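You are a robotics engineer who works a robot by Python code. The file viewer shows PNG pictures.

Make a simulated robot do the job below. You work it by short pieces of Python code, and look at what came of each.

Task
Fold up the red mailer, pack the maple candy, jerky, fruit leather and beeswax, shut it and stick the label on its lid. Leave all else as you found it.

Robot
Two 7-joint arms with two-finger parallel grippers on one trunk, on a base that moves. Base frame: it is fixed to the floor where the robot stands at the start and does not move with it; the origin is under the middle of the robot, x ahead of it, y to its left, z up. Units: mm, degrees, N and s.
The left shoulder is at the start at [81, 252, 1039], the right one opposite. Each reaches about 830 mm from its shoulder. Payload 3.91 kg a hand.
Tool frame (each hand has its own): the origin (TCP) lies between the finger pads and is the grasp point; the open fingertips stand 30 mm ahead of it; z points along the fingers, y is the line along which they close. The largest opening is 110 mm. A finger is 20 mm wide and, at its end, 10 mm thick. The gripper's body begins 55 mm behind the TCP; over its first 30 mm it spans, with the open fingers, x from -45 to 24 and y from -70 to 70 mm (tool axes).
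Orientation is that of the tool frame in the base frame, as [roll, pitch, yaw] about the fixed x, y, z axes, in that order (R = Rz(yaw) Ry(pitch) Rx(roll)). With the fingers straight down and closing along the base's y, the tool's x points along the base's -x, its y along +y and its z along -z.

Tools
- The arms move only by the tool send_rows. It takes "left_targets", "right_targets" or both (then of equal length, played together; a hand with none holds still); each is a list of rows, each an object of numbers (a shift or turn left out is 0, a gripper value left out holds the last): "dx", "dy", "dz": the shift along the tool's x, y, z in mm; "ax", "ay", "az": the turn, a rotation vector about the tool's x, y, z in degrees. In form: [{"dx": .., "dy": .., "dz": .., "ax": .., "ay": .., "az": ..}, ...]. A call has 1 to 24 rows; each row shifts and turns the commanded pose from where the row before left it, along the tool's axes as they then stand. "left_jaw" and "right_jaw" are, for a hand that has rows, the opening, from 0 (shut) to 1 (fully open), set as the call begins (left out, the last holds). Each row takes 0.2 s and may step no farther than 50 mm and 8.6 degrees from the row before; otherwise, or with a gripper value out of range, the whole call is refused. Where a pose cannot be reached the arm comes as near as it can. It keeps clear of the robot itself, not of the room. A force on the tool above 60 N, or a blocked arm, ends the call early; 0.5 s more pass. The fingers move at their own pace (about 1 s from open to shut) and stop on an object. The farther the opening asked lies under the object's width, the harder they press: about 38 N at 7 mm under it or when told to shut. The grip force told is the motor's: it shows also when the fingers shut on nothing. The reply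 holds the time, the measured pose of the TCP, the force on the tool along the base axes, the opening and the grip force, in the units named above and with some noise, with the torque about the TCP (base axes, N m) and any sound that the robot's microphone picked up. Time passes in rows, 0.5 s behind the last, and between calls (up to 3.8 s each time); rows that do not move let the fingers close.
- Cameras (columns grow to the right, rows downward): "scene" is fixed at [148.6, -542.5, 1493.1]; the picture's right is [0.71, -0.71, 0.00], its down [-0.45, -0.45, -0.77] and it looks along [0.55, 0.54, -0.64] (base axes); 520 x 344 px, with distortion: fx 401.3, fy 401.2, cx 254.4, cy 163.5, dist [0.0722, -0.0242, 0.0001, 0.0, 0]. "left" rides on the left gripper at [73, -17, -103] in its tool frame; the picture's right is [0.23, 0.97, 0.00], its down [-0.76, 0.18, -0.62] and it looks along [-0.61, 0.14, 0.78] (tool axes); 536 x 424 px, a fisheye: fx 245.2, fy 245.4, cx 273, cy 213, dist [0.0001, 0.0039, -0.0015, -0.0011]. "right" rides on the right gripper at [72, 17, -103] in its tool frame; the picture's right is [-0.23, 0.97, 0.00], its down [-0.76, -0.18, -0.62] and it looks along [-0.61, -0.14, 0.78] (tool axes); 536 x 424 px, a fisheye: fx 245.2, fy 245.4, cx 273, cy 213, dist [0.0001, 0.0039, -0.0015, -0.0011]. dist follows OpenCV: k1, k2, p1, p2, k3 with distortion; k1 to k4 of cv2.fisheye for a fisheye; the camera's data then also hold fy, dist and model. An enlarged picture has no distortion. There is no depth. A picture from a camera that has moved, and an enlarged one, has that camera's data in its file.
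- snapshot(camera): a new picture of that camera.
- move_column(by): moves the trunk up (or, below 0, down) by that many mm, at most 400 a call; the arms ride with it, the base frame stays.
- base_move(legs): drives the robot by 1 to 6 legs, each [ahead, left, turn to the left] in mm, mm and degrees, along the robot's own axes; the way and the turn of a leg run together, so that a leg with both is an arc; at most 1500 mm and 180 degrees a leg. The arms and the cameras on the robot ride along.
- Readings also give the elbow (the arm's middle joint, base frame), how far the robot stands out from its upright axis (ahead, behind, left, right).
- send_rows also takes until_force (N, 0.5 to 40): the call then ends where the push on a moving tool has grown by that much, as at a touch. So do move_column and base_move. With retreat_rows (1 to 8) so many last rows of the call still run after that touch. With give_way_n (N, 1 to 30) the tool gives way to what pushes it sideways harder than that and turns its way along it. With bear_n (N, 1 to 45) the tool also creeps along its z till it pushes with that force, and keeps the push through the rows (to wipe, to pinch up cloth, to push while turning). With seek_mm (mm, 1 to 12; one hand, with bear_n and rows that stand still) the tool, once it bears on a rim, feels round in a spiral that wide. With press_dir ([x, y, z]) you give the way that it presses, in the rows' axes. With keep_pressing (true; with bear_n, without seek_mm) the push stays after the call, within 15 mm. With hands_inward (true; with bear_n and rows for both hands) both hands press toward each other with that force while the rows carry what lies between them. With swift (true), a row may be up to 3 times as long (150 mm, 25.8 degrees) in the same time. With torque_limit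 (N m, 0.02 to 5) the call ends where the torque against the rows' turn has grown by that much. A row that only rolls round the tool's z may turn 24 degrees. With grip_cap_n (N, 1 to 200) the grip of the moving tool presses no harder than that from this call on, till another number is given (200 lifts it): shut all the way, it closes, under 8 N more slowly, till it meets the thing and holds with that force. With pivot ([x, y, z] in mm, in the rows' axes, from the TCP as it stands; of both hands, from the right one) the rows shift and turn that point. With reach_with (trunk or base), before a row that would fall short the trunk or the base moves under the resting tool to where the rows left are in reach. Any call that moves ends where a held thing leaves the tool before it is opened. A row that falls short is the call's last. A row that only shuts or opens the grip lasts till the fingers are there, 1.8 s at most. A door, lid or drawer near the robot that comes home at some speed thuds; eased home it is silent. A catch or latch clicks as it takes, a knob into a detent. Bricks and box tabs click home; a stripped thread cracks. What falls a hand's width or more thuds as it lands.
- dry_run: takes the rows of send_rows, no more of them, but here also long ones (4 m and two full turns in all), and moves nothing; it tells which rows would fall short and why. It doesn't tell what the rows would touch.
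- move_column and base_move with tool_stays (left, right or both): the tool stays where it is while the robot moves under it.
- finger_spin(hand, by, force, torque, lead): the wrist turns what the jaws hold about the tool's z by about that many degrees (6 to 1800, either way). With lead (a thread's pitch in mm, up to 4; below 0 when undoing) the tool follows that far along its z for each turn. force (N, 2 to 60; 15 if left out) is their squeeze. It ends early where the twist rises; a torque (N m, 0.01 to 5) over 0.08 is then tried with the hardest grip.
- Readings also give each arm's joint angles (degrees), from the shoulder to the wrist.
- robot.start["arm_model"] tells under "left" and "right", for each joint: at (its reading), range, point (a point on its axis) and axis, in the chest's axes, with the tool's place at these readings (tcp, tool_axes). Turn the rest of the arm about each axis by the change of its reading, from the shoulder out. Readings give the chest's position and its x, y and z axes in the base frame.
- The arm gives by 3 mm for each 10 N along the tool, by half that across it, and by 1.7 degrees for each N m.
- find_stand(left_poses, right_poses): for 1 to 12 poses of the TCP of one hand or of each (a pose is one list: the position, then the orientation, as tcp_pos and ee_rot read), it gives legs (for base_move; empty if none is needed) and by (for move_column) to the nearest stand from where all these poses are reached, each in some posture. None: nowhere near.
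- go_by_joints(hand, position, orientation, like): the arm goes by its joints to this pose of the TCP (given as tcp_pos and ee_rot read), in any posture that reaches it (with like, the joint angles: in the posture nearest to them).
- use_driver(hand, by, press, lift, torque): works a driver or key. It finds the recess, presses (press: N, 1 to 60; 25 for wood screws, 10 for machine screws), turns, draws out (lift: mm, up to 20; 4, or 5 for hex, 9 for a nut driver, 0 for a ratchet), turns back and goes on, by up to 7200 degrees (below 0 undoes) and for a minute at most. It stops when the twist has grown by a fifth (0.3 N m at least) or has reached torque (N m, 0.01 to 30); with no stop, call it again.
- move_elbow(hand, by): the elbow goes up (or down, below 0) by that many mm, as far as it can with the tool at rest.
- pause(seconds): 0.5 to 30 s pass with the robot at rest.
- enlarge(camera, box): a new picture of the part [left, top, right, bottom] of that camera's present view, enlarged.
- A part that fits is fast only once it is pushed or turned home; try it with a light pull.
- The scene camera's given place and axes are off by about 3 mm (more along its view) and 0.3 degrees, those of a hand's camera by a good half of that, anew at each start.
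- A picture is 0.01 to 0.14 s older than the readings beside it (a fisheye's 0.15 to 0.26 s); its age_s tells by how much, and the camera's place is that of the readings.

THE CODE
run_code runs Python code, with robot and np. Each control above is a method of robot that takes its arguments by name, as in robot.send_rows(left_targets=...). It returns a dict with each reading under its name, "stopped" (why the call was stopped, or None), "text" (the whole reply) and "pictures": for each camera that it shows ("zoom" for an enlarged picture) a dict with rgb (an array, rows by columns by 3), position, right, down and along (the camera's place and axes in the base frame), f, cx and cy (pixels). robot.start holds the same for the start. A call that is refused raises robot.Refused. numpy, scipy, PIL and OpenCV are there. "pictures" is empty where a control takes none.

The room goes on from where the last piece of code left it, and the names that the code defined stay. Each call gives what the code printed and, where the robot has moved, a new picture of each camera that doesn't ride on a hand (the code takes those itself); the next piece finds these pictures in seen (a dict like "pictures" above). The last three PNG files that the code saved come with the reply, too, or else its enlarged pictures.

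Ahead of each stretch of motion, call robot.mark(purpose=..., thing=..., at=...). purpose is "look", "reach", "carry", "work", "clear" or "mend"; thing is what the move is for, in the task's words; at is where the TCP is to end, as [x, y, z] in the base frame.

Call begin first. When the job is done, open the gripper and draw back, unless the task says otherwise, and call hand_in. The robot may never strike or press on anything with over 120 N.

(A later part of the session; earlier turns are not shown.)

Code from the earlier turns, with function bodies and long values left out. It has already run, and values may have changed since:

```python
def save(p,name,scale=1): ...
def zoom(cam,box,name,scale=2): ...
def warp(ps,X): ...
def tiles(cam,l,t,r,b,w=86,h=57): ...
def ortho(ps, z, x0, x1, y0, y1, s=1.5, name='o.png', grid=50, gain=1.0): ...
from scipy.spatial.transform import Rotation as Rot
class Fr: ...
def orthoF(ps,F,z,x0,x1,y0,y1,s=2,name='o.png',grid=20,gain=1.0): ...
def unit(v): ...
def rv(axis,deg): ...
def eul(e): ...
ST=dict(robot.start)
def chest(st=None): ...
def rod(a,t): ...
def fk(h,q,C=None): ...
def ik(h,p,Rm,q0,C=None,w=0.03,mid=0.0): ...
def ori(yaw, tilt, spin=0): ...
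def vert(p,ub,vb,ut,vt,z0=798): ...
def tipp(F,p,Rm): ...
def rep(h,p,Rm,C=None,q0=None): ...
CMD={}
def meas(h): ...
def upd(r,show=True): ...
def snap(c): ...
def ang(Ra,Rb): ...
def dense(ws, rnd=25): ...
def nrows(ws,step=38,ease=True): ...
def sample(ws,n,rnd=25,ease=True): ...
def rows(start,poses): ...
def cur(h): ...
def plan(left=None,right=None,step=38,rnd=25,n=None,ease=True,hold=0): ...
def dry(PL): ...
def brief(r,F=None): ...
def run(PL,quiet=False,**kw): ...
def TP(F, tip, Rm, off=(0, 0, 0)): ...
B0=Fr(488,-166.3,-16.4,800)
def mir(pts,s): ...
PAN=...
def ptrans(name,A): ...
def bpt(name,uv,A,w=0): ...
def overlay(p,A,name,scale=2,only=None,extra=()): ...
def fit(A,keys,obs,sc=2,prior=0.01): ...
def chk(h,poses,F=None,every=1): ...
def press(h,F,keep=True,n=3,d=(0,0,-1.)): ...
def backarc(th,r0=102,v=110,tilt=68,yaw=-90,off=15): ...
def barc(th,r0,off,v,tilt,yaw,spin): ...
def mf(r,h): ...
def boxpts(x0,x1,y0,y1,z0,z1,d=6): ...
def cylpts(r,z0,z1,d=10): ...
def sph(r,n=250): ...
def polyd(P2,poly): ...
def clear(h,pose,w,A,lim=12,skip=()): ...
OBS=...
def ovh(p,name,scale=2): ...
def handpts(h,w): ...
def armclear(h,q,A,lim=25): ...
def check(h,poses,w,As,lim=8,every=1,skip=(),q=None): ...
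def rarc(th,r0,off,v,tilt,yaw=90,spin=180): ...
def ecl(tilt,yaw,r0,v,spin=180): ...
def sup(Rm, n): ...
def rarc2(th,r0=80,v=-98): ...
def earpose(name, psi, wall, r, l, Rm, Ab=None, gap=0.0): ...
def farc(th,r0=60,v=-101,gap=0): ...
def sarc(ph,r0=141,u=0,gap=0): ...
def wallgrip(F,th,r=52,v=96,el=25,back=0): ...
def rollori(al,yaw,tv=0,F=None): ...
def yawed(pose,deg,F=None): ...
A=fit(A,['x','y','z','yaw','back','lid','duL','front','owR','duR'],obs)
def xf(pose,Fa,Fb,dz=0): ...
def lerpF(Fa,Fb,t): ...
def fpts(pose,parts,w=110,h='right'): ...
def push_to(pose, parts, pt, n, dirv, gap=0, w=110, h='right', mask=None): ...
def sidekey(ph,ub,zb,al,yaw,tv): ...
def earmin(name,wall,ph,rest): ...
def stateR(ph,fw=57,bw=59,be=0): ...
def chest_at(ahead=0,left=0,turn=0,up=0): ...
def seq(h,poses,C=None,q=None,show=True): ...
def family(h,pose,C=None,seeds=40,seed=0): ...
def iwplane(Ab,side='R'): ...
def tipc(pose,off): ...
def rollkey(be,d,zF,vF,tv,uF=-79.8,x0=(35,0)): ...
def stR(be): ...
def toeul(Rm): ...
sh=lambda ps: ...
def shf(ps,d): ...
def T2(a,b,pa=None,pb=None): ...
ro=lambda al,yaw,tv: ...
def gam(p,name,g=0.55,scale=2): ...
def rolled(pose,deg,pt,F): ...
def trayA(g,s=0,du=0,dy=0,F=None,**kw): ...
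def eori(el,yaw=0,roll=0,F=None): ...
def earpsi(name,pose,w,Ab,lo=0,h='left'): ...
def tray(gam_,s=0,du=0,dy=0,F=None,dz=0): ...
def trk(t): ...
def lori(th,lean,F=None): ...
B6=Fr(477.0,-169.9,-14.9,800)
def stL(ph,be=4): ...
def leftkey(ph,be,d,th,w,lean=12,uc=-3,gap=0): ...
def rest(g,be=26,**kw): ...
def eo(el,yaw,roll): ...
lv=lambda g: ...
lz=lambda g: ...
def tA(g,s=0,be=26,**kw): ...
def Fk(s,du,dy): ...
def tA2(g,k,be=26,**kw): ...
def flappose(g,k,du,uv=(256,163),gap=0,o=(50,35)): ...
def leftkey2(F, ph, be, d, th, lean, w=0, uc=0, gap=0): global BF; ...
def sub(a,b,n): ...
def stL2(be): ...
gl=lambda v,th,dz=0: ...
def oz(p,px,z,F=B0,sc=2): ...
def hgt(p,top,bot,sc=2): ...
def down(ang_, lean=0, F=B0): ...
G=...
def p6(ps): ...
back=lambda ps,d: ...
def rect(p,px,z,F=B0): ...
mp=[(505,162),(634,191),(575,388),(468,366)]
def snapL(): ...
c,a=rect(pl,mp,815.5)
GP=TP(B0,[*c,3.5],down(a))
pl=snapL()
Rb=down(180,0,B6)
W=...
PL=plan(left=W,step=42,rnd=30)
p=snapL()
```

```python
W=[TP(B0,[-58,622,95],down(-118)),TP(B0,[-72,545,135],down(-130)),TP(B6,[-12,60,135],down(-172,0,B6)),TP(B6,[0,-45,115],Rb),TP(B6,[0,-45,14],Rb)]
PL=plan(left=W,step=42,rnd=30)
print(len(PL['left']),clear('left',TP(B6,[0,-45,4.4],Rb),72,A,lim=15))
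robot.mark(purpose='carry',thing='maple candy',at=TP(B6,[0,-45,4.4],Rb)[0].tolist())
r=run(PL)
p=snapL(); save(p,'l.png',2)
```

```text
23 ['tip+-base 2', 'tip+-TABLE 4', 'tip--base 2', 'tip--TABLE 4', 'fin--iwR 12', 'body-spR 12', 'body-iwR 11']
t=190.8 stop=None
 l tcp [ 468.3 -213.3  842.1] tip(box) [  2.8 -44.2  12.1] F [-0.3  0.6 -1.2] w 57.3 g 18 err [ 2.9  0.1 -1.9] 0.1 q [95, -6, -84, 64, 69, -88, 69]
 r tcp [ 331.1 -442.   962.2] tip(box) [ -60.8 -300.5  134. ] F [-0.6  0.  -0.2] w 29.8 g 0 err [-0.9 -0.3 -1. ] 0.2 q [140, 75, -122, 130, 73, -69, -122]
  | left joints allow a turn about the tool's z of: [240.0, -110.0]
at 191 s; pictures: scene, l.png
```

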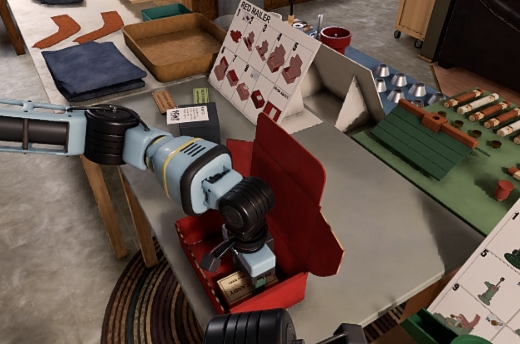

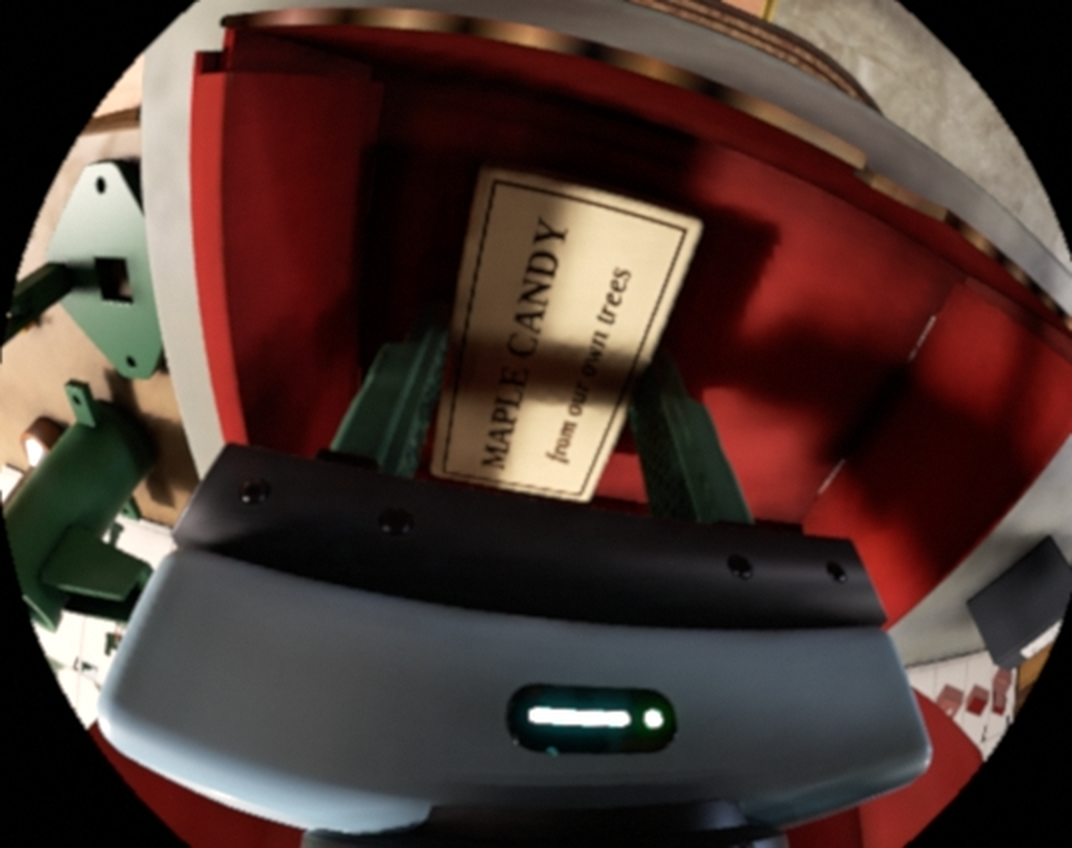

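```python
PLC=TP(B6,[0,-45,6.2],Rb)
r=run({'left':[TP(B6,[0,-45,9],Rb),PLC]},until_force=4)
def arc(a,l,t):
    th=np.radians(t); s=np.sinc(th/2/np.pi); return (rv([0,0,1],t/2)@np.array([a,l,0.]))[:2]*s if t else np.array([a,l],float)
def ride(pose,a,l,t,inv=False):
    x,y,hd=ST['robot x, y, heading']; o=np.array([x,y,0.]); Rh=rv([0,0,1],hd); Rt=rv([0,0,1],t) if t else np.eye(3); d=Rh@np.array([a,l,0.])
    if inv: return (o+Rt.T@(pose[0]-o-d),Rt.T@pose[1])
    return (o+d+Rt@(pose[0]-o),Rt@pose[1])
for leg in [(134,70,-12),tuple(arc(134,70,-12))+(-12,),(130,77,-12),tuple(arc(130,77,-12))+(-12,)]:
    C=chest_at(*leg); print(np.round(leg,1))
    ps=[TP(B0,[74,692,130],down(-95)),TP(B0,[74,692,3],down(-95)),TP(B0,[190,663,120],down(-111)),TP(B0,[190,663,3],down(-111)),TP(B0,[273,259,3],down(-138.7)),TP(B6,[0,45,130],Rb),TP(B6,[0,-45,20],Rb),TP(B6,[0,-45,120],Rb)]
    seq('left',ps,C=C,q=[90,70,-60,90,85,-90,65])
    pr=ride(meas('right'),*leg); print(' right tip',tipc(pr,[0,0,0]).round(0),clear('right',pr,30,A,lim=40))
```

```text
t=191.7 stop=None
 l tcp [ 468.5 -213.4  834.5] tip(box) [  3.  -44.2   4.5] F [ 0.6  0.2 -0.4] w 57.3 g 19 err [ 3.1 -0.  -1.7] 0.1 q [94, -6, -84, 63, 68, -88, 68]
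 r tcp [ 331.1 -441.9  962. ] tip(box) [ -60.8 -300.4  133.8] F [0.4 0.1 0.4] w 29.8 g 0 err [-0.9 -0.2 -1.2] 0.2 q [140, 75, -122, 130, 73, -69, -122]
  | left joints allow a turn about the tool's z of: [240.0, -110.0]
[134  70 -12]
   l [84, 99, -67, 88, 95, -84, 85] e0 d503 elb [-205.  676.  381.]
   l [74, 93, -76, 83, 96, -64, 84] e0 d520 elb [-176.  670.  356.]
   l [98, 76, -71, 65, 85, -91, 67] e0 d573 elb [-90. 634. 337.]
   l [85, 72, -73, 58, 88, -75, 65] e0 d588 elb [-79. 622. 301.]
   l [97, 34, -82, 65, 77, -82, 83] e0 d572 elb [ 48. 445. 272.]
   l [113, 17, -90, 114, 88, -91, 110] e0 d398 elb [ 75. 345. 348.]
   l [103, 1, -98, 93, 78, -82, 106] e0 d485 elb [ 54. 255. 288.]
   l [115, 2, -93, 97, 90, -87, 107] e0 d470 elb [ 63. 257. 357.]
 right tip [  -7. -315.  134.] []
[140.3  55.5 -12. ]
   l [85, 100, -67, 86, 95, -83, 83] e0 d508 elb [-203.  662.  383.]
   l [74, 94, -77, 81, 97, -63, 81] e0 d526 elb [-173.  657.  358.]
   l [98, 77, -71, 64, 86, -91, 65] e0 d576 elb [-89. 623. 339.]
   l [85, 73, -74, 57, 89, -75, 63] e0 d591 elb [-76. 610. 303.]
   l [96, 37, -82, 68, 77, -82, 83] e0 d564 elb [ 49. 446. 273.]
   l [113, 19, -90, 118, 88, -91, 111] e0 d383 elb [ 81. 343. 348.]
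   l [103, 3, -99, 97, 77, -82, 108] e0 d469 elb [ 64. 253. 288.]
   l [115, 4, -93, 101, 90, -87, 109] e0 d455 elb [ 72. 255. 358.]
 right tip [  -1. -330.  134.] []
[130  77 -12]
   l [84, 98, -66, 89, 94, -84, 86] e0 d501 elb [-205.  682.  379.]
   l [74, 92, -75, 83, 95, -64, 86] e0 d519 elb [-177.  677.  354.]
   l [98, 75, -71, 65, 85, -91, 68] e0 d572 elb [-91. 639. 336.]
   l [86, 71, -73, 59, 88, -76, 66] e0 d588 elb [-80. 627. 300.]
   l [97, 32, -82, 63, 77, -82, 83] e0 d577 elb [ 47. 443. 272.]
   l [113, 16, -90, 113, 88, -91, 109] e0 d406 elb [ 71. 346. 347.]
   l [103, 0, -98, 91, 78, -82, 105] e0 d492 elb [ 48. 256. 288.]
   l [115, 1, -93, 95, 90, -87, 106] e0 d478 elb [ 57. 258. 356.]
 right tip [ -11. -308.  134.] []
[137.1  62.9 -12. ]
   l [85, 99, -67, 87, 95, -83, 84] e0 d505 elb [-204.  669.  382.]
   l [74, 93, -76, 82, 97, -63, 83] e0 d523 elb [-174.  664.  357.]
   l [98, 77, -71, 64, 85, -91, 66] e0 d574 elb [-90. 629. 338.]
   l [85, 72, -74, 58, 89, -75, 64] e0 d590 elb [-78. 616. 302.]
   l [97, 35, -82, 67, 77, -82, 83] e0 d568 elb [ 49. 445. 272.]
   l [113, 18, -90, 116, 88, -91, 110] e0 d391 elb [ 78. 344. 348.]
   l [103, 2, -99, 95, 78, -82, 107] e0 d477 elb [ 59. 254. 288.]
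   l [115, 3, -93, 99, 90, -87, 108] e0 d463 elb [ 67. 256. 358.]
 right tip [  -4. -322.  134.] []
at 192 s; pictures: scene
```

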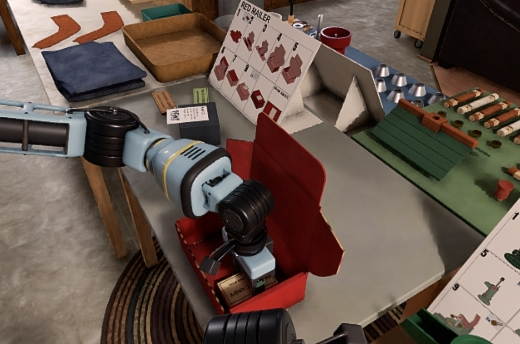

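```python
LEG=(132,73,-12)
HJ=TP(B0,[74,692,120],down(-95))
pre=ride(HJ,135,66,-12,inv=True); print('pre',B0.l(pre[0]+30*pre[1][:,2]).round(0))
q=np.array(ST['right_joint angles'],float); pts=fk('right',q,None)[2]
for i,pt in enumerate(pts): print(i,B0.l(pt).round(0),B0.l(ride((np.array(pt),np.eye(3)),135,66,-12)[0]).round(0))
print(OBS)
W=[TP(B6,[-2,-45,120],Rb),TP(B6,[-30,60,140],down(-170,0,B6)),pre]
PL=plan(left=W,step=44,rnd=25); print(len(PL['left']))
check('left',PL['left'],72,A,lim=15,every=2); dry(PL)
print(ST['text'])
```

```text
pre [-194.  704.  120.]
0 [-451. -158.  358.] [-357.  -97.  358.]
1 [-450. -228.  358.] [-369. -166.  358.]
2 [-424. -323.  370.] [-364. -265.  370.]
3 [-335. -540.  392.] [-322. -495.  392.]
4 [-254. -477.  376.] [-230. -451.  376.]
5 [-136. -308.  341.] [ -80. -310.  341.]
6 [-117. -308.  290.] [ -61. -314.  290.]
{'DISP': ([(143, 407), (182, 519), (77, 553), (53, 548), (10, 562), (-14, 485), (40, 441)], 72), 'WAX': ([(235, 260), (265, 225), (335, 290), (305, 325)], 22), 'PUMP': ([(175, -250), (225, -250), (270, -330), (250, -400), (150, -400), (135, -340)], 115), 'CAP': ([(10, -325), (60, -325), (60, -385), (10, -385)], 12)}
22
l 0 [ -0. -45.  32.] q [99, -5, -87, 66, 74, -88, 71]  fin--iwR 14
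l 2 [ -3. -40. 113.] q [111, -3, -90, 71, 87, -89, 75]  
l 4 [-23.  33. 135.] q [117, 11, -94, 90, 92, -87, 86]  
l 6 [-41. 115. 138.] q [120, 25, -96, 104, 93, -85, 96]  
l 8 [-59. 198. 136.] q [120, 40, -97, 114, 92, -85, 102]  
l 10 [-76. 282. 133.] q [119, 55, -96, 121, 91, -87, 105]  
l 12 [-93. 365. 131.] q [116, 69, -93, 123, 89, -88, 104]  
l 14 [-111.  448.  128.] q [110, 82, -87, 121, 89, -89, 100]  
l 16 [-128.  532.  126.] q [103, 91, -81, 115, 89, -88, 95]  
l 18 [-145.  615.  123.] q [95, 97, -75, 105, 91, -85, 91]  
l 20 [-163.  698.  121.] q [88, 99, -71, 91, 94, -83, 86]  
l 21 [-166.  715.  120.] q [86, 99, -69, 87, 95, -82, 85]  
dry 22 rows: every row is in reach
time: 191.7
left_tcp_pos: [468.5, -213.4, 834.5]
left_ee_rot: [-180.0, 0.1, 165.1]
left_contact_force: [0.6, 0.0, -0.4]
left_ft_torque: [-0.03, -0.04, 0.04]
left_grip_width: 57.3
left_grasp_force: 18.7
left_joint angles: [94.4, -5.5, -84.1, 63.4, 68.5, -87.6, 68.4]
left_elbow: [404.1, 88.8, 1048.5]
right_tcp_pos: [331.1, -441.9, 962.0]
right_ee_rot: [-180.0, -19.9, -15.1]
right_contact_force: [0.4, 0.0, 0.4]
right_ft_torque: [-0.01, 0.01, -0.01]
right_grip_width: 29.8
right_grasp_force: 0.2
right_joint angles: [140.0, 74.9, -121.6, 130.3, 73.3, -69.3, -121.8]
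right_elbow: [14.6, -591.2, 1191.0]
left joints allow a turn about the tool's z of: [240.0, -110.0]
trunk travel left (down, up): [-419.0, 95.0]
robot x, y, heading: [1.3, -1.1, -15.0]
stands out: [555.0, 282.0, 312.0, 639.0]
chest position: [40.0, -9.5, 1166.8]
chest axes: [[0.8777, -0.2351, -0.4177], [0.2587, 0.966, -0.0001], [0.4035, -0.108, 0.9086]]
at 192 s; pictures: scene
```

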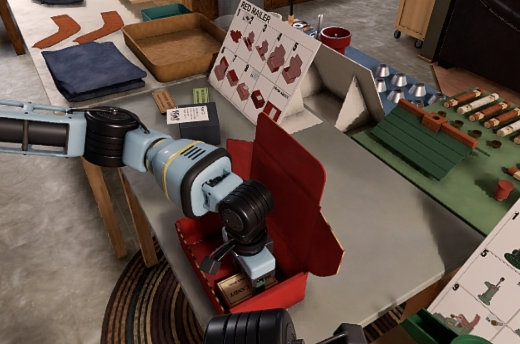

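```python
PL['left']=[cur('left')]*2+PL['left']
robot.mark(purpose='clear',thing='maple candy',at=pre[0].tolist())
r=run(PL,left_jaw=74/110)
robot.mark(purpose='reach',thing='jerky',at=HJ[0].tolist())
r=robot.base_move(legs=[list(LEG)]); upd(r,False); CMD['left']=None; CMD['right']=None; brief(r,B0); print(r['robot x, y, heading'])
p=snapL(); save(p,'l.png',2)
ps=snap('scene'); save(ps,'s.png',2)
```

```text
t=197.2 stop=None
 l tcp [503.5 563.7 945.5] tip(box) [-163.1  715.7  115.5] F [-0.8  0.3 -0.5] w 74.3 g 0 err [ 3.2 -0.2 -4.5] 0.2 q [90, 98, -72, 86, 94, -83, 84]
 r tcp [ 331.1 -442.1  962. ] tip(box) [ -60.8 -300.6  133.8] F [ 0.3 -0.  -0.1] w 29.8 g 0 err [-0.9 -0.4 -1.2] 0.2 q [141, 75, -121, 130, 74, -70, -122]
  | left joints allow a turn about the tool's z of: [250.0, -80.0]
t=199.1 stop=None
 l tcp [763.4 462.9 946.7] tip(box) [ 86.6 681.3 116.7] F [0.1 0.3 0.1] w 74.3 g 0 err None  q [90, 98, -72, 86, 94, -83, 84]
 r tcp [ 377.9 -479.7  962.1] tip(box) [  -7.1 -333.7  133.9] F [-0.3 -0.3  0.9] w 29.8 g 0 err None  q [141, 75, -121, 131, 74, -70, -122]
[150.2, 23.2, -27.4]
at 199 s; pictures: scene, l.png, s.png
```

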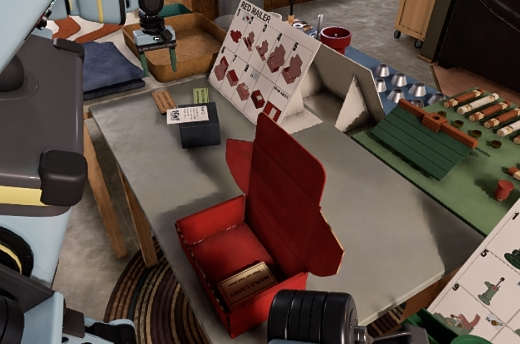

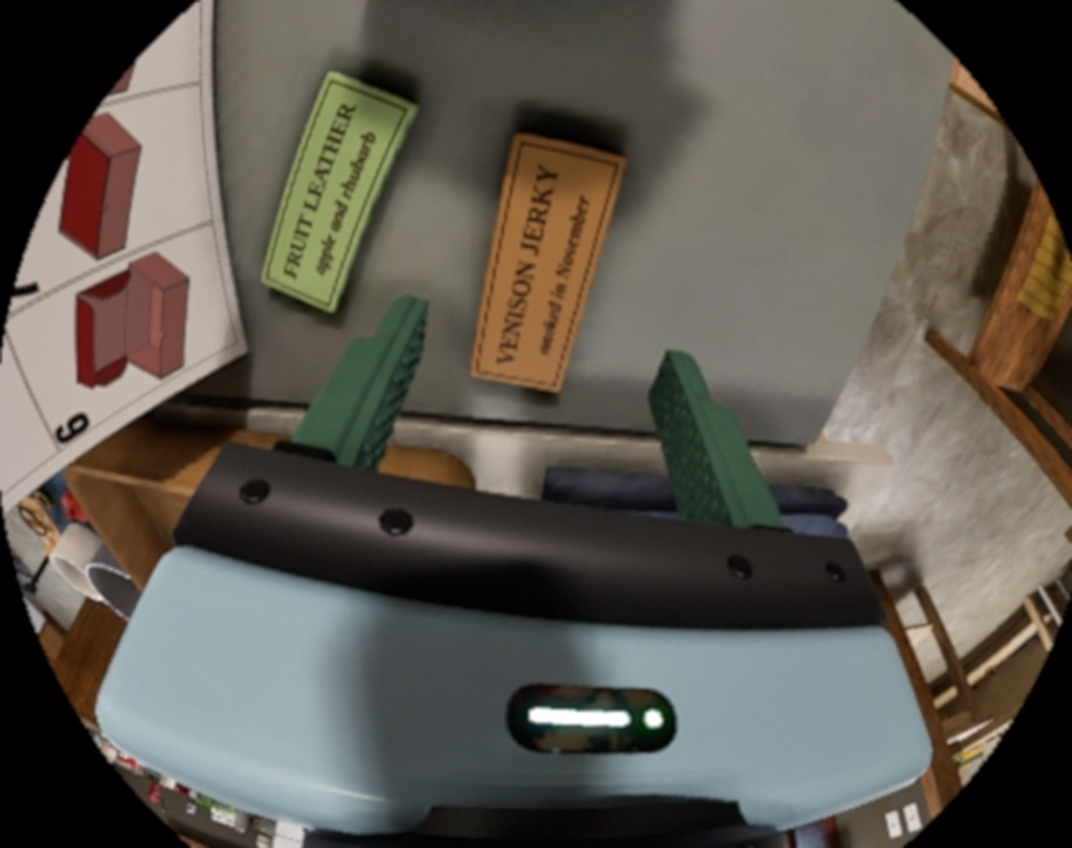

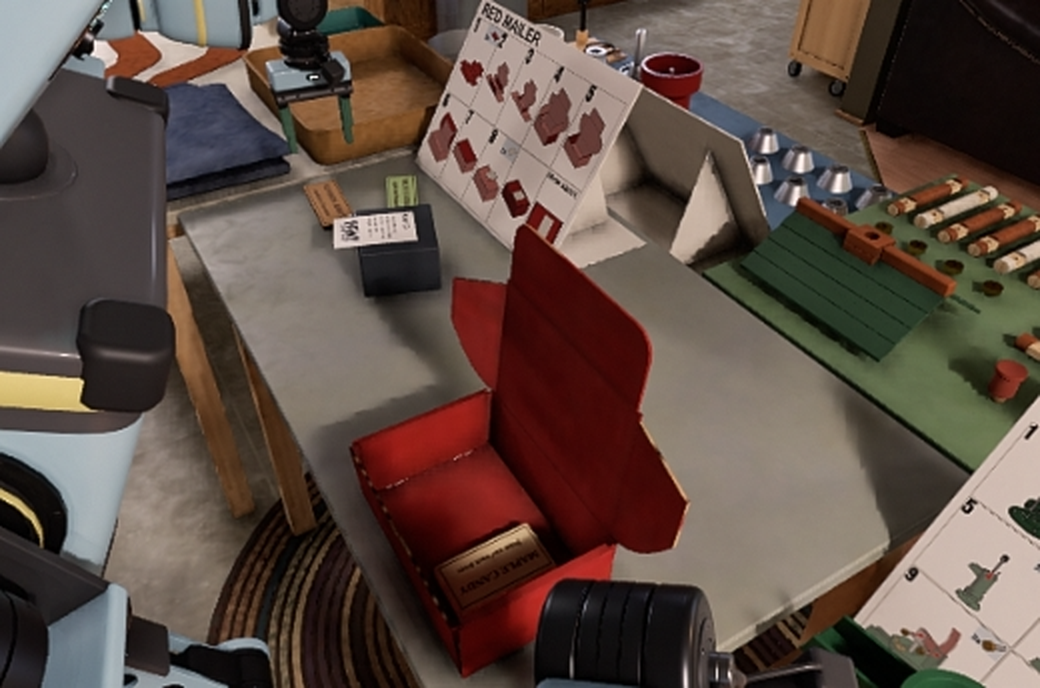

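```python
for z in (810,815,820):
    print('jerky'); rect(p,[(514,132),(628,157),(558,394),(470,375)],z)
    print('leather'); rect(p,[(330,70),(418,105),(333,313),(261,283)],z)
pz=zoom('left',[110,10,340,220],'z.png',2)
pzs=zoom('scene',[130,70,250,150],'zs.png',2)
```

```text
jerky
z 810 c [ 84.3 696.7] sides [ 54.4 140.1  52.8 137.2] ang -94.7
leather
z 810 c [196.8 663.9] sides [ 48.6 122.7  48.  124. ] ang -111.5
jerky
z 815 c [ 84.5 694.9] sides [ 53.3 137.1  51.7 134.3] ang -94.7
leather
z 815 c [194.7 662.8] sides [ 47.6 120.1  47.  121.4] ang -111.5
jerky
z 820 c [ 84.8 693.1] sides [ 52.2 134.2  50.6 131.4] ang -94.7
leather
z 820 c [192.6 661.6] sides [ 46.5 117.5  46.  118.8] ang -111.5
at 199 s; pictures: z.png, zs.png
```

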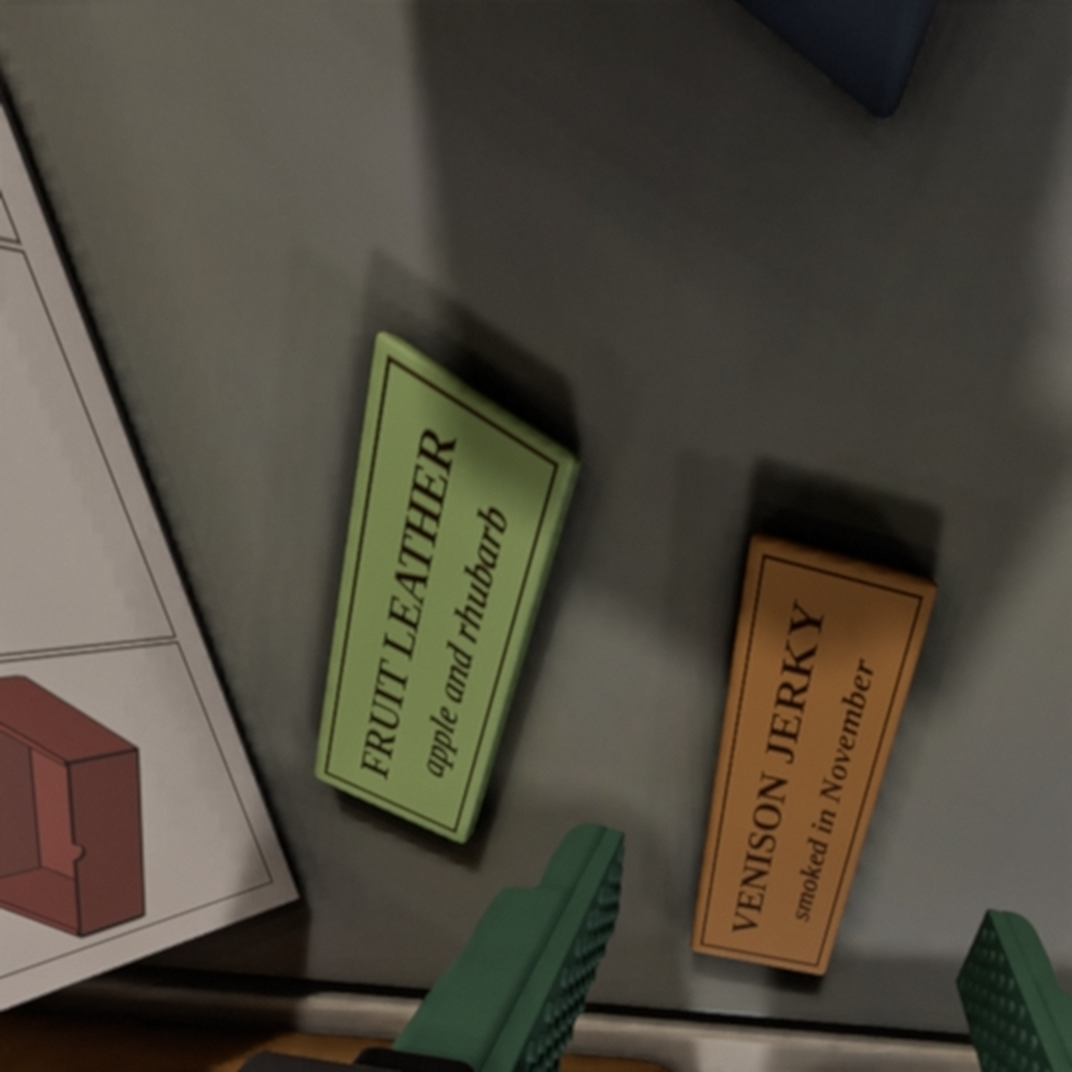

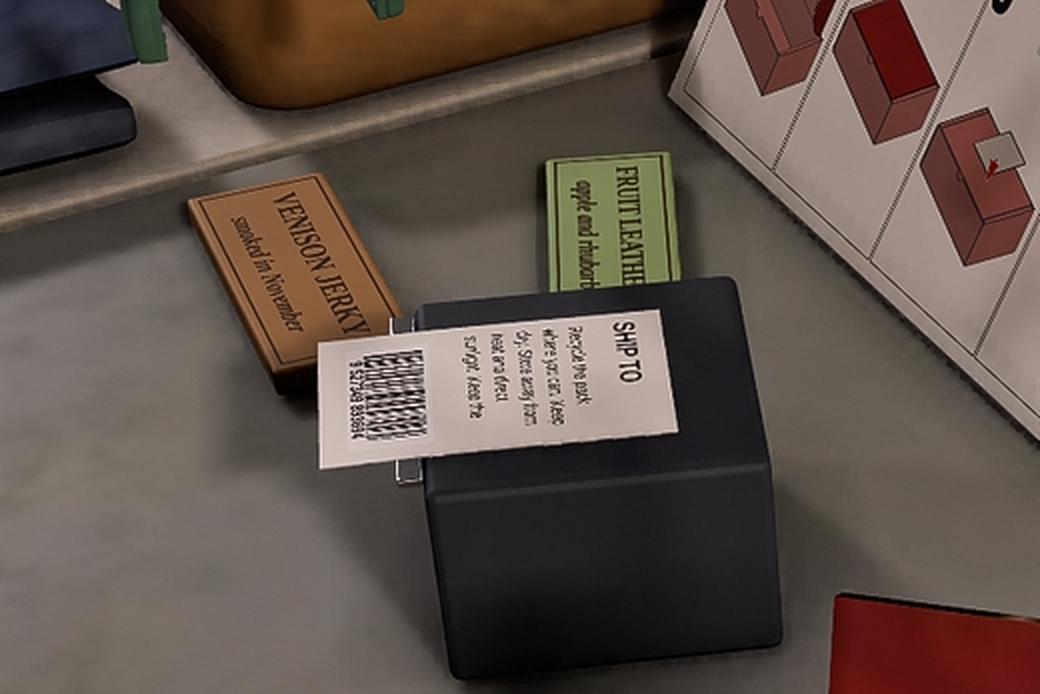

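```python
GJ=TP(B0,[84.3,695,2.5],down(-94.7))
robot.mark(purpose='reach',thing='jerky',at=GJ[0].tolist())
PL=plan(left=[TP(B0,[84.5,694,60],down(-94.7)),TP(B0,[84.3,695,22],down(-94.7))],step=35)
r=run(PL,quiet=True); brief(r,B0)
p=snapL(); save(p,'l.png',2)
```

```text
t=200.3 stop=None
 l tcp [765.5 477.5 850.3] tip(box) [ 84.4 695.9  20.3] F [ 0.5  0.  -0.2] w 74.3 g 0 err [ 0.4  0.9 -1.7] 0.2 q [82, 94, -80, 80, 96, -68, 81]
 r tcp [ 379.6 -481.5  962.8] tip(box) [  -5.  -335.   134.6] F [ 0.3 -0.7  0.1] w 29.8 g 0 err None  q [141, 75, -121, 131, 74, -70, -122]
  | left joints allow a turn about the tool's z of: [250.0, -90.0]
at 200 s; pictures: scene, l.png
```

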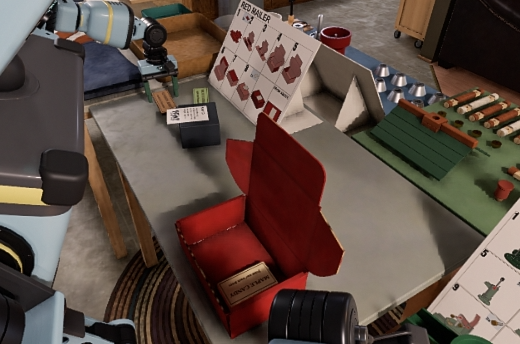

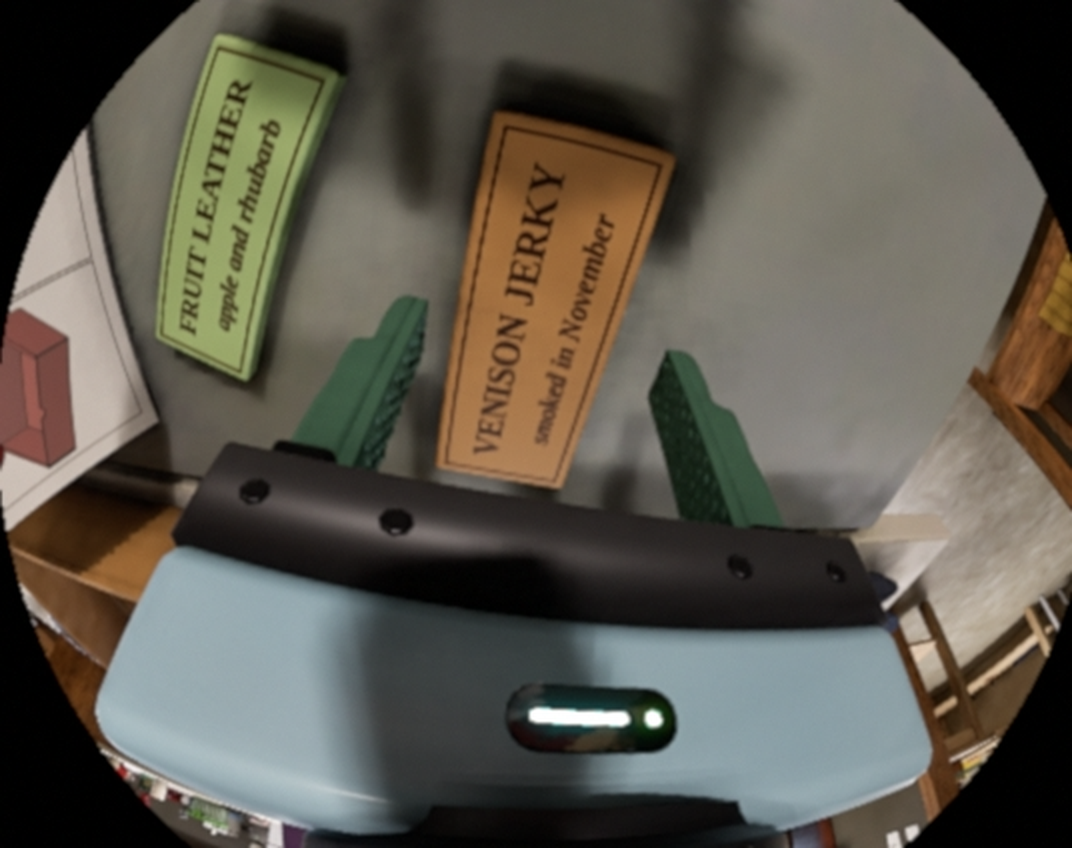

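```python
for z in (810,813,816,820):
    print('jerky'); rect(p,[(495,111),(676,156),(559,489),(437,467)],z)
    print('leather'); rect(p,[(218,33),(345,74),(250,381),(156,338)],z)
print(B0.l(meas('left')[0]), B0.l(cur('left')[0]))
```

```text
jerky
z 810 c [ 86.3 696.5] sides [ 52.7 135.9  51.6 134.8] ang -94.7
leather
z 810 c [195.9 664.1] sides [ 48.4 119.2  48.3 120.4] ang -111.6
jerky
z 813 c [ 86.5 694.9] sides [ 51.7 133.1  50.5 132. ] ang -94.7
leather
z 813 c [193.8 663.2] sides [ 47.4 116.8  47.3 117.9] ang -111.6
jerky
z 816 c [ 86.7 693.4] sides [ 50.6 130.3  49.4 129.2] ang -94.7
leather
z 816 c [191.7 662.3] sides [ 46.4 114.3  46.3 115.4] ang -111.6
jerky
z 820 c [ 86.9 691.3] sides [ 49.1 126.5  48.  125.5] ang -94.7
leather
z 820 c [188.9 661.2] sides [ 45.1 111.   45.  112.1] ang -111.6
[ 84.43819802 695.95609108  50.3       ] [ 84.3 695.   52. ]
at 200 s; pictures: none, as the robot has not moved
```

```python
GJ=TP(B0,[86,695.5,3.3],down(-94.7))
r=run({'left':[TP(B0,[85.7,695.4,10],down(-94.7)),GJ]},quiet=True); brief(r,B0)
r=run({'left':[GJ]*3},quiet=True,left_jaw=0.3,grip_cap_n=20); brief(r,B0)
p=snapL(); save(p,'l.png',2)
```

```text
t=201.0 stop=None
 l tcp [767.3 476.9 833.5] tip(box) [ 86.3 695.8   3.5] F [-0.3  0.4  0.4] w 74.3 g 0 err [0.4 0.3 0.2] 0.4 q [80, 92, -81, 78, 97, -65, 81]
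 r tcp [ 379.5 -481.5  962.8] tip(box) [  -5.1 -335.   134.6] F [0.6 0.3 1. ] w 29.8 g 0 err None  q [141, 75, -121, 131, 74, -70, -122]
  | left joints allow a turn about the tool's z of: [250.0, -90.0]
t=202.8 stop=None
 l tcp [767.3 476.8 833.5] tip(box) [ 86.4 695.7   3.5] F [-0.1  0.3 -0.5] w 54.0 g 19 err [0.4 0.2 0.2] 0.4 q [80, 92, -81, 78, 97, -65, 81]
 r tcp [ 379.5 -481.5  962.8] tip(box) [  -5.1 -335.   134.6] F [-0.6  0.6 -0.2] w 29.8 g 0 err None  q [141, 75, -121, 131, 74, -70, -122]
  | left_mean force: [-0.04, 0.06, 0.09]
  | right_mean force: [-0.08, 0.17, 0.0]
  | left joints allow a turn about the tool's z of: [250.0, -90.0]
at 203 s; pictures: scene, l.png
```

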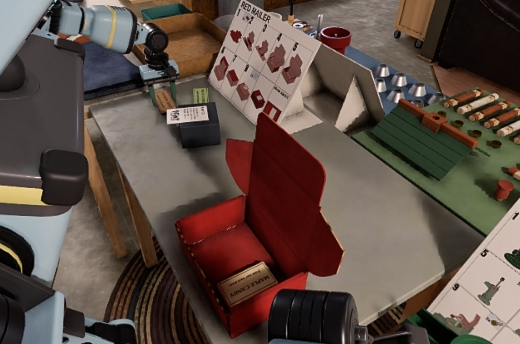

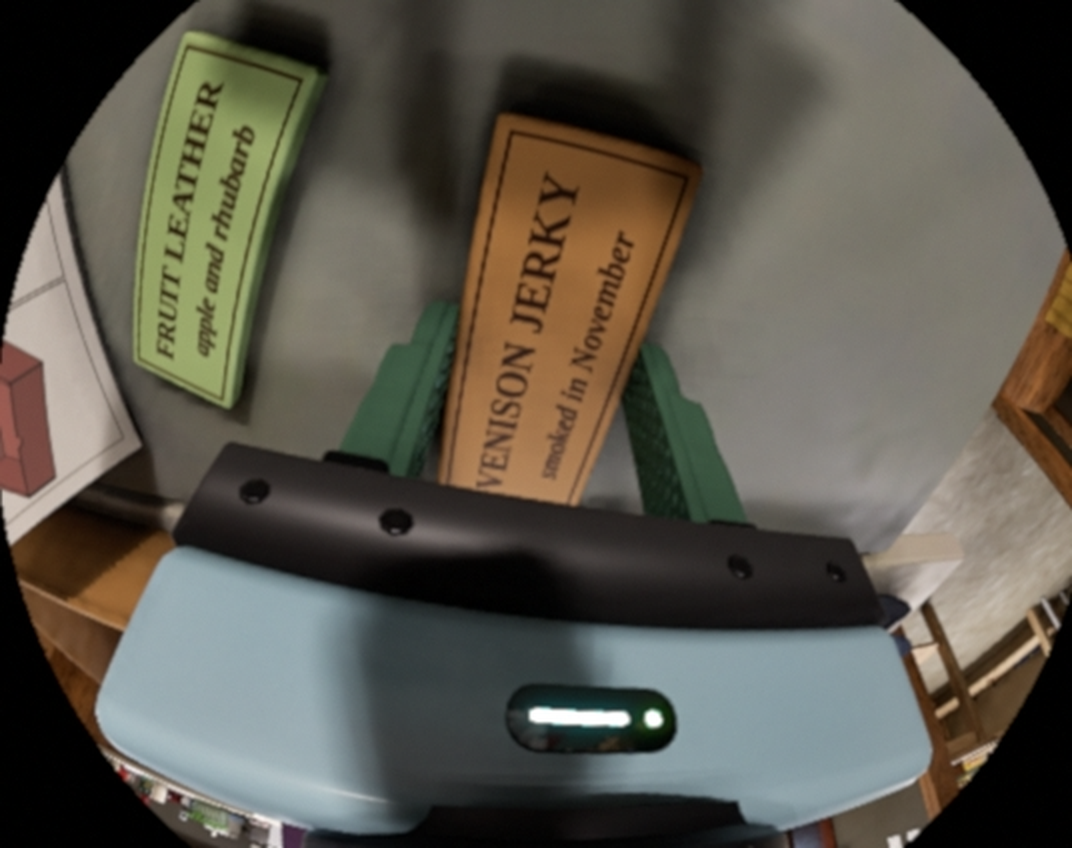

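```python
W=[TP(B0,[82,690,110],down(-97)),TP(B0,[50,600,128],down(-110)),TP(B6,[-35,170,128],down(-170,0,B6)),TP(B6,[-22,75,118],Rb),TP(B6,[0,45,100],Rb)]
PL=plan(left=W,step=42,rnd=30); print(len(PL['left']))
check('left',PL['left'],54,A,lim=15,every=3)
def held(PLl,L,Wd,z0=-3.5,H=10):
    g=np.array([[a,b,30-z] for a in np.linspace(-L/2,L/2,9) for b in (-Wd/2,0,Wd/2) for z in (z0,z0+H)])
    Rb_=Rot.from_euler('xyz',[0,0,A['yaw']],degrees=True).as_matrix(); o=np.array([A['x'],A['y'],A['z']])
    for i,(pp,Rm) in enumerate(PLl):
        Wp=g@Rm.T+pp; Xb=(Wp-o)@Rb_; out=[]
        for n in PAN:
            Rp,tp=ptrans(n,A); Xl=(Xb-tp)@Rp
            d=np.hypot(polyd(Xl[:,:2],PAN[n][2]),np.maximum(np.abs(Xl[:,2]+1.2)-1.3,0)).min()
            if d<22: out.append('%s %.0f'%(n,d))
        X0=B0.l(Wp)
        for n,(poly,hz) in OBS.items():
            d=np.hypot(polyd(X0[:,:2],poly),np.maximum(X0[:,2]-hz,0)).min()
            if d<30: out.append('%s %.0f'%(n,d))
        if out: print(' held',i,out)
held(PL['left'],137,54); dry(PL)
```

```text
20
l 0 [113. 698.  28.] q [80, 94, -77, 81, 96, -68, 81]  
l 3 [ 95. 655. 118.] q [78, 103, -64, 96, 96, -79, 83]  
l 6 [ 58. 537. 128.] q [72, 106, -56, 121, 95, -78, 90]  
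l 9 [ 27. 415. 128.] q [67, 93, -45, 137, 90, -86, 100]  
l 12 [ -4. 294. 128.] q [90, 68, -65, 144, 87, -99, 113] ERR 2 
l 15 [-32. 173. 127.] q [113, 41, -90, 141, 88, -90, 122]  
l 18 [ -9.  57. 107.] q [117, 20, -97, 120, 89, -83, 113]  
l 19 [  0.  45. 100.] q [117, 18, -98, 117, 88, -82, 111]  
 held 19 ['back 22', 'lid 16']
dry 20 rows: left hand would fall short: row 13 (row 13: joint 4 at its end (1 is at the shoulder); short by 21.0 mm and 3.0 degrees; another posture of the arm reaches the last pose; with reach_with the robot looks for a place from which the rows are in reach)
at 203 s; pictures: scene
```

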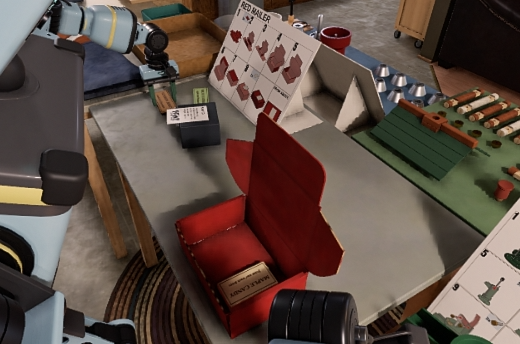

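```python
W=[TP(B0,[88,690,110],down(-97)),TP(B0,[105,560,128],down(-110)),TP(B6,[75,340,125],down(-135,0,B6)),TP(B6,[-15,185,120],down(-165,0,B6)),TP(B6,[-18,80,116],Rb),TP(B6,[0,45,100],Rb)]
PL=plan(left=W,step=42,rnd=45); print(len(PL['left']))
check('left',PL['left'],54,A,lim=15,every=1)
held(PL['left'],137,54); dry(PL)
```

```text
20
l 0 [114. 698.  28.] q [80, 94, -77, 81, 96, -69, 81]  
l 1 [115. 696.  70.] q [81, 96, -72, 83, 96, -75, 81]  
l 2 [117. 682. 101.] q [81, 98, -67, 86, 95, -80, 82]  
l 3 [120. 650. 116.] q [80, 97, -63, 92, 94, -82, 85]  
l 4 [125. 609. 122.] q [79, 96, -60, 98, 93, -84, 88]  
l 5 [126. 568. 126.] q [78, 94, -57, 103, 91, -86, 92]  
l 6 [120. 527. 127.] q [78, 92, -55, 109, 90, -87, 95]  
l 7 [111. 486. 127.] q [78, 90, -54, 115, 89, -89, 99]  
l 8 [101. 445. 126.] q [80, 86, -55, 121, 88, -91, 102]  
l 9 [ 91. 404. 126.] q [84, 81, -58, 125, 87, -93, 106]  
l 10 [ 80. 364. 125.] q [89, 76, -63, 128, 86, -95, 110]  
l 11 [ 65. 325. 124.] q [95, 71, -70, 132, 86, -95, 113]  
l 12 [ 45. 288. 123.] q [101, 66, -76, 135, 86, -94, 116]  
l 13 [ 24. 252. 122.] q [106, 60, -83, 138, 86, -93, 118]  
l 14 [  3. 216. 121.] q [110, 52, -88, 139, 87, -91, 120]  
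l 15 [-11. 178. 120.] q [114, 44, -92, 138, 87, -89, 121]  
l 16 [-16. 137. 118.] q [116, 35, -95, 134, 88, -87, 119]  
l 17 [-15.  97. 115.] q [117, 27, -96, 128, 88, -85, 116]  
l 18 [ -7.  59. 106.] q [117, 21, -98, 120, 88, -83, 112]  
l 19 [  0.  45. 100.] q [117, 18, -98, 117, 88, -82, 111]  
 held 15 ['duL 8']
 held 16 ['duL 21']
 held 19 ['back 22', 'lid 16']
dry 20 rows: every row is in reach
at 203 s; pictures: scene
```

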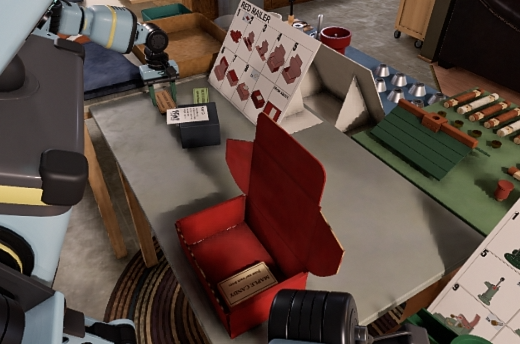

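```python
W=[TP(B0,[88,690,110],down(-97)),TP(B0,[105,560,128],down(-108)),TP(B6,[72,345,125],down(-125,0,B6)),TP(B6,[-24,188,118],down(-148,0,B6)),TP(B6,[-20,85,114],down(-172,0,B6)),TP(B6,[0,45,100],Rb)]
PL=plan(left=W,step=42,rnd=45); print(len(PL['left']))
check('left',PL['left'][10:],54,A,lim=15,every=1,q=[84,81,-58,125,87,-93,106])
held(PL['left'],137,54); r=dry(PL)
if 'every row' in r['text']:
    robot.mark(purpose='carry',thing='jerky',at=TP(B6,[4,45,6.5],Rb)[0].tolist())
    r=run(PL)
    p=snapL(); gam(p,'l.png',0.7)
    ps=zoom('scene',[140,140,360,310],'zs.png')
```

```text
21
l 0 [ 80. 376. 125.] q [88, 79, -62, 128, 87, -94, 118]  
l 1 [ 66. 339. 124.] q [93, 74, -68, 132, 86, -95, 123]  
l 2 [ 46. 303. 123.] q [98, 69, -74, 135, 86, -94, 127]  
l 3 [ 25. 268. 122.] q [104, 63, -80, 138, 86, -93, 131]  
l 4 [  4. 234. 120.] q [108, 56, -86, 140, 86, -92, 135]  
l 5 [-14. 199. 119.] q [112, 48, -90, 140, 86, -90, 138]  
l 6 [-22. 164. 117.] q [115, 40, -94, 138, 87, -88, 137]  
l 7 [-22. 129. 116.] q [116, 33, -96, 133, 88, -86, 131]  
l 8 [-18.  94. 113.] q [117, 26, -97, 128, 88, -84, 124]  
l 9 [ -7.  59. 105.] q [117, 21, -98, 120, 88, -83, 115]  
l 10 [  0.  45. 100.] q [117, 18, -98, 117, 88, -82, 111]  
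 held 16 ['duL 19']
 held 20 ['back 22', 'lid 16']
dry 21 rows: every row is in reach
t=207.6 stop=None
 l tcp [ 487.2 -126.1  930.5] tip(box) [ -1.4  44.8 100.5] F [ 0.2 -0.4  0.3] w 54.0 g 18 err [-1.4  0.3  0.5] 0.3 q [102, 19, -83, 117, 80, -98, 110]
 r tcp [ 379.5 -481.4  962.9] tip(box) [  -4.2 -328.3  134.7] F [0.3 0.1 1.1] w 29.8 g 0 err None  q [141, 75, -121, 131, 74, -70, -122]
  | left joints allow a turn about the tool's z of: [280.0, -60.0]
at 208 s; pictures: scene, l.png, zs.png
```

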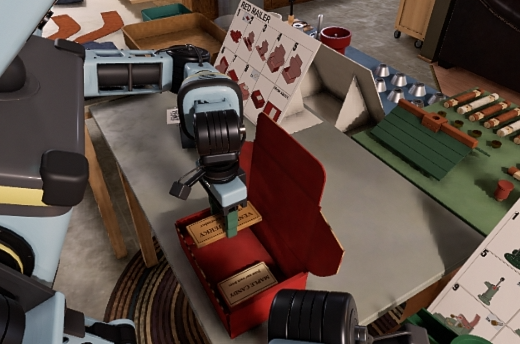

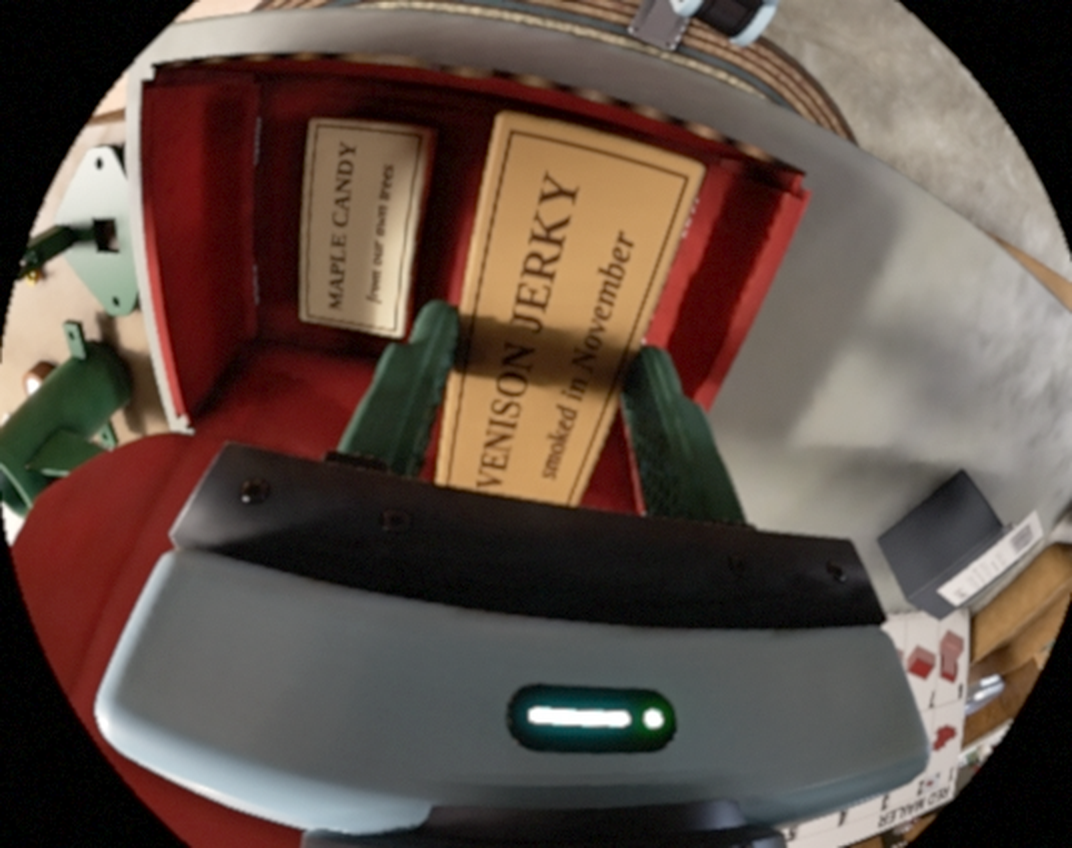

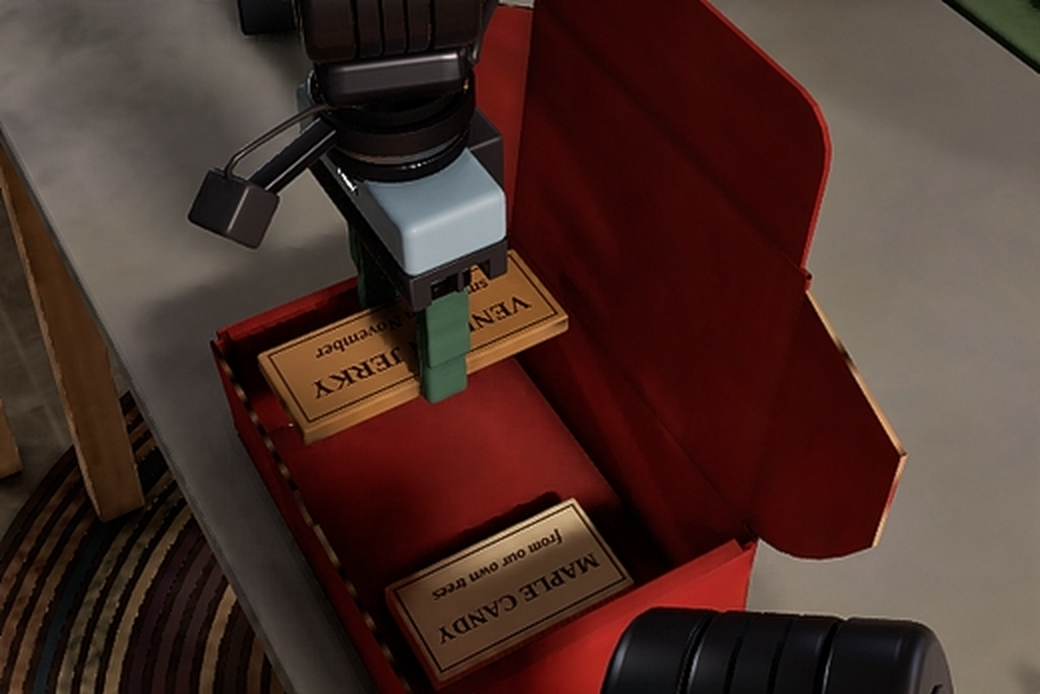

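```python
for z in (905,908,911): print('jerky scene',end=' '); rect(ps,[(258,355),(305,430),(568,315),(513,250)],z,B6)
for z in (815,818,821):
    print('maple scene',end=' '); rect(ps,[(385,587),(435,684),(634,583),(574,498)],z,B6)
    print('maple left ',end=' '); rect(p,[(310,117),(434,126),(404,337),(300,319)],z,B6)
print('jerky near end, left cam',oz(p,(498,112),908,B6),oz(p,(706,165),908,B6))
print('slots',[oz(p,x,803,B6) for x in [(259,117),(257,165),(256,265),(257,305),(698,197),(683,238)]])
print('front top',[oz(p,x,882,B6) for x in [(154,64),(330,54),(620,95),(804,173)]])
```

```text
jerky scene z 905 c [-2.4 48.8] sides [ 52.3 138.7  52.1 138.5] ang -179.8
jerky scene z 908 c [-3.5 46.2] sides [ 52.  138.   51.8 137.8] ang -179.8
jerky scene z 911 c [-4.6 43.7] sides [ 51.7 137.3  51.6 137.1] ang -179.8
maple scene z 815 c [ -2.8 -41.1] sides [ 57.1 106.4  56.5 104.3] ang -0.5
maple left  z 815 c [  1.1 -42.8] sides [ 57.9 106.4  58.5 104.8] ang -0.7
maple scene z 818 c [ -3.7 -42.9] sides [ 56.8 105.9  56.3 103.8] ang -0.5
maple left  z 818 c [  0.1 -41.8] sides [ 57.1 104.9  57.7 103.4] ang -0.7
maple scene z 821 c [ -4.7 -44.7] sides [ 56.6 105.4  56.  103.4] ang -0.5
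maple left  z 821 c [ -0.9 -40.8] sides [ 56.3 103.5  56.9 101.9] ang -0.7
jerky near end, left cam [-66.9  19.4 108. ] [-67.6  72.4 108. ]
slots [array([ -49.4, -105.1,    3. ]), array([ -24.5, -104.7,    3. ]), array([  31. , -105.4,    3. ]), array([  55.6, -106.2,    3. ]), array([-47.3, 110.5,   3. ]), array([-25.2, 110.3,   3. ])]
front top [array([ -78.9, -106.8,   82. ]), array([-78.2, -36.3,  82. ]), array([-79.3,  50.2,  82. ]), array([-76.8, 114.3,  82. ])]
at 208 s; pictures: none, as the robot has not moved
```

```python
PL=plan(left=[TP(B6,[5.5,46,70],Rb),TP(B6,[5.5,46,13],Rb)],step=32)
r=run(PL)
r=run({'left':[TP(B6,[5.5,46,8.5],Rb),TP(B6,[5.5,46,5.8],Rb)]},until_force=4)
p=snapL(); gam(p,'l.png',0.7)
```

```text
t=208.8 stop=None
 l tcp [ 496.1 -126.9  842.3] tip(box) [ 7.3 46.4 12.3] F [-0.   0.5  0. ] w 54.0 g 18 err [ 2.  -0.  -0.7] 0.2 q [94, 20, -90, 113, 69, -90, 105]
 r tcp [ 379.4 -481.6  962.6] tip(box) [  -4.2 -328.6  134.4] F [ 0.4 -0.4  0. ] w 29.8 g 0 err None  q [141, 75, -121, 131, 74, -70, -122]
  | left joints allow a turn about the tool's z of: [280.0, -80.0]
t=209.5 stop=None
 l tcp [ 494.2 -125.8  836.8] tip(box) [ 5.2 47.   6.8] F [-0.4  0.5  1.5] w 54.0 g 19 err [0.1 1.1 1. ] 0.2 q [94, 20, -91, 112, 68, -90, 105]
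 r tcp [ 379.4 -481.4  962.9] tip(box) [  -4.3 -328.4  134.7] F [-0.6 -0.2  0.8] w 29.8 g 0 err None  q [141, 75, -121, 131, 74, -70, -122]
  | left joints allow a turn about the tool's z of: [280.0, -80.0]
at 210 s; pictures: scene, l.png
```

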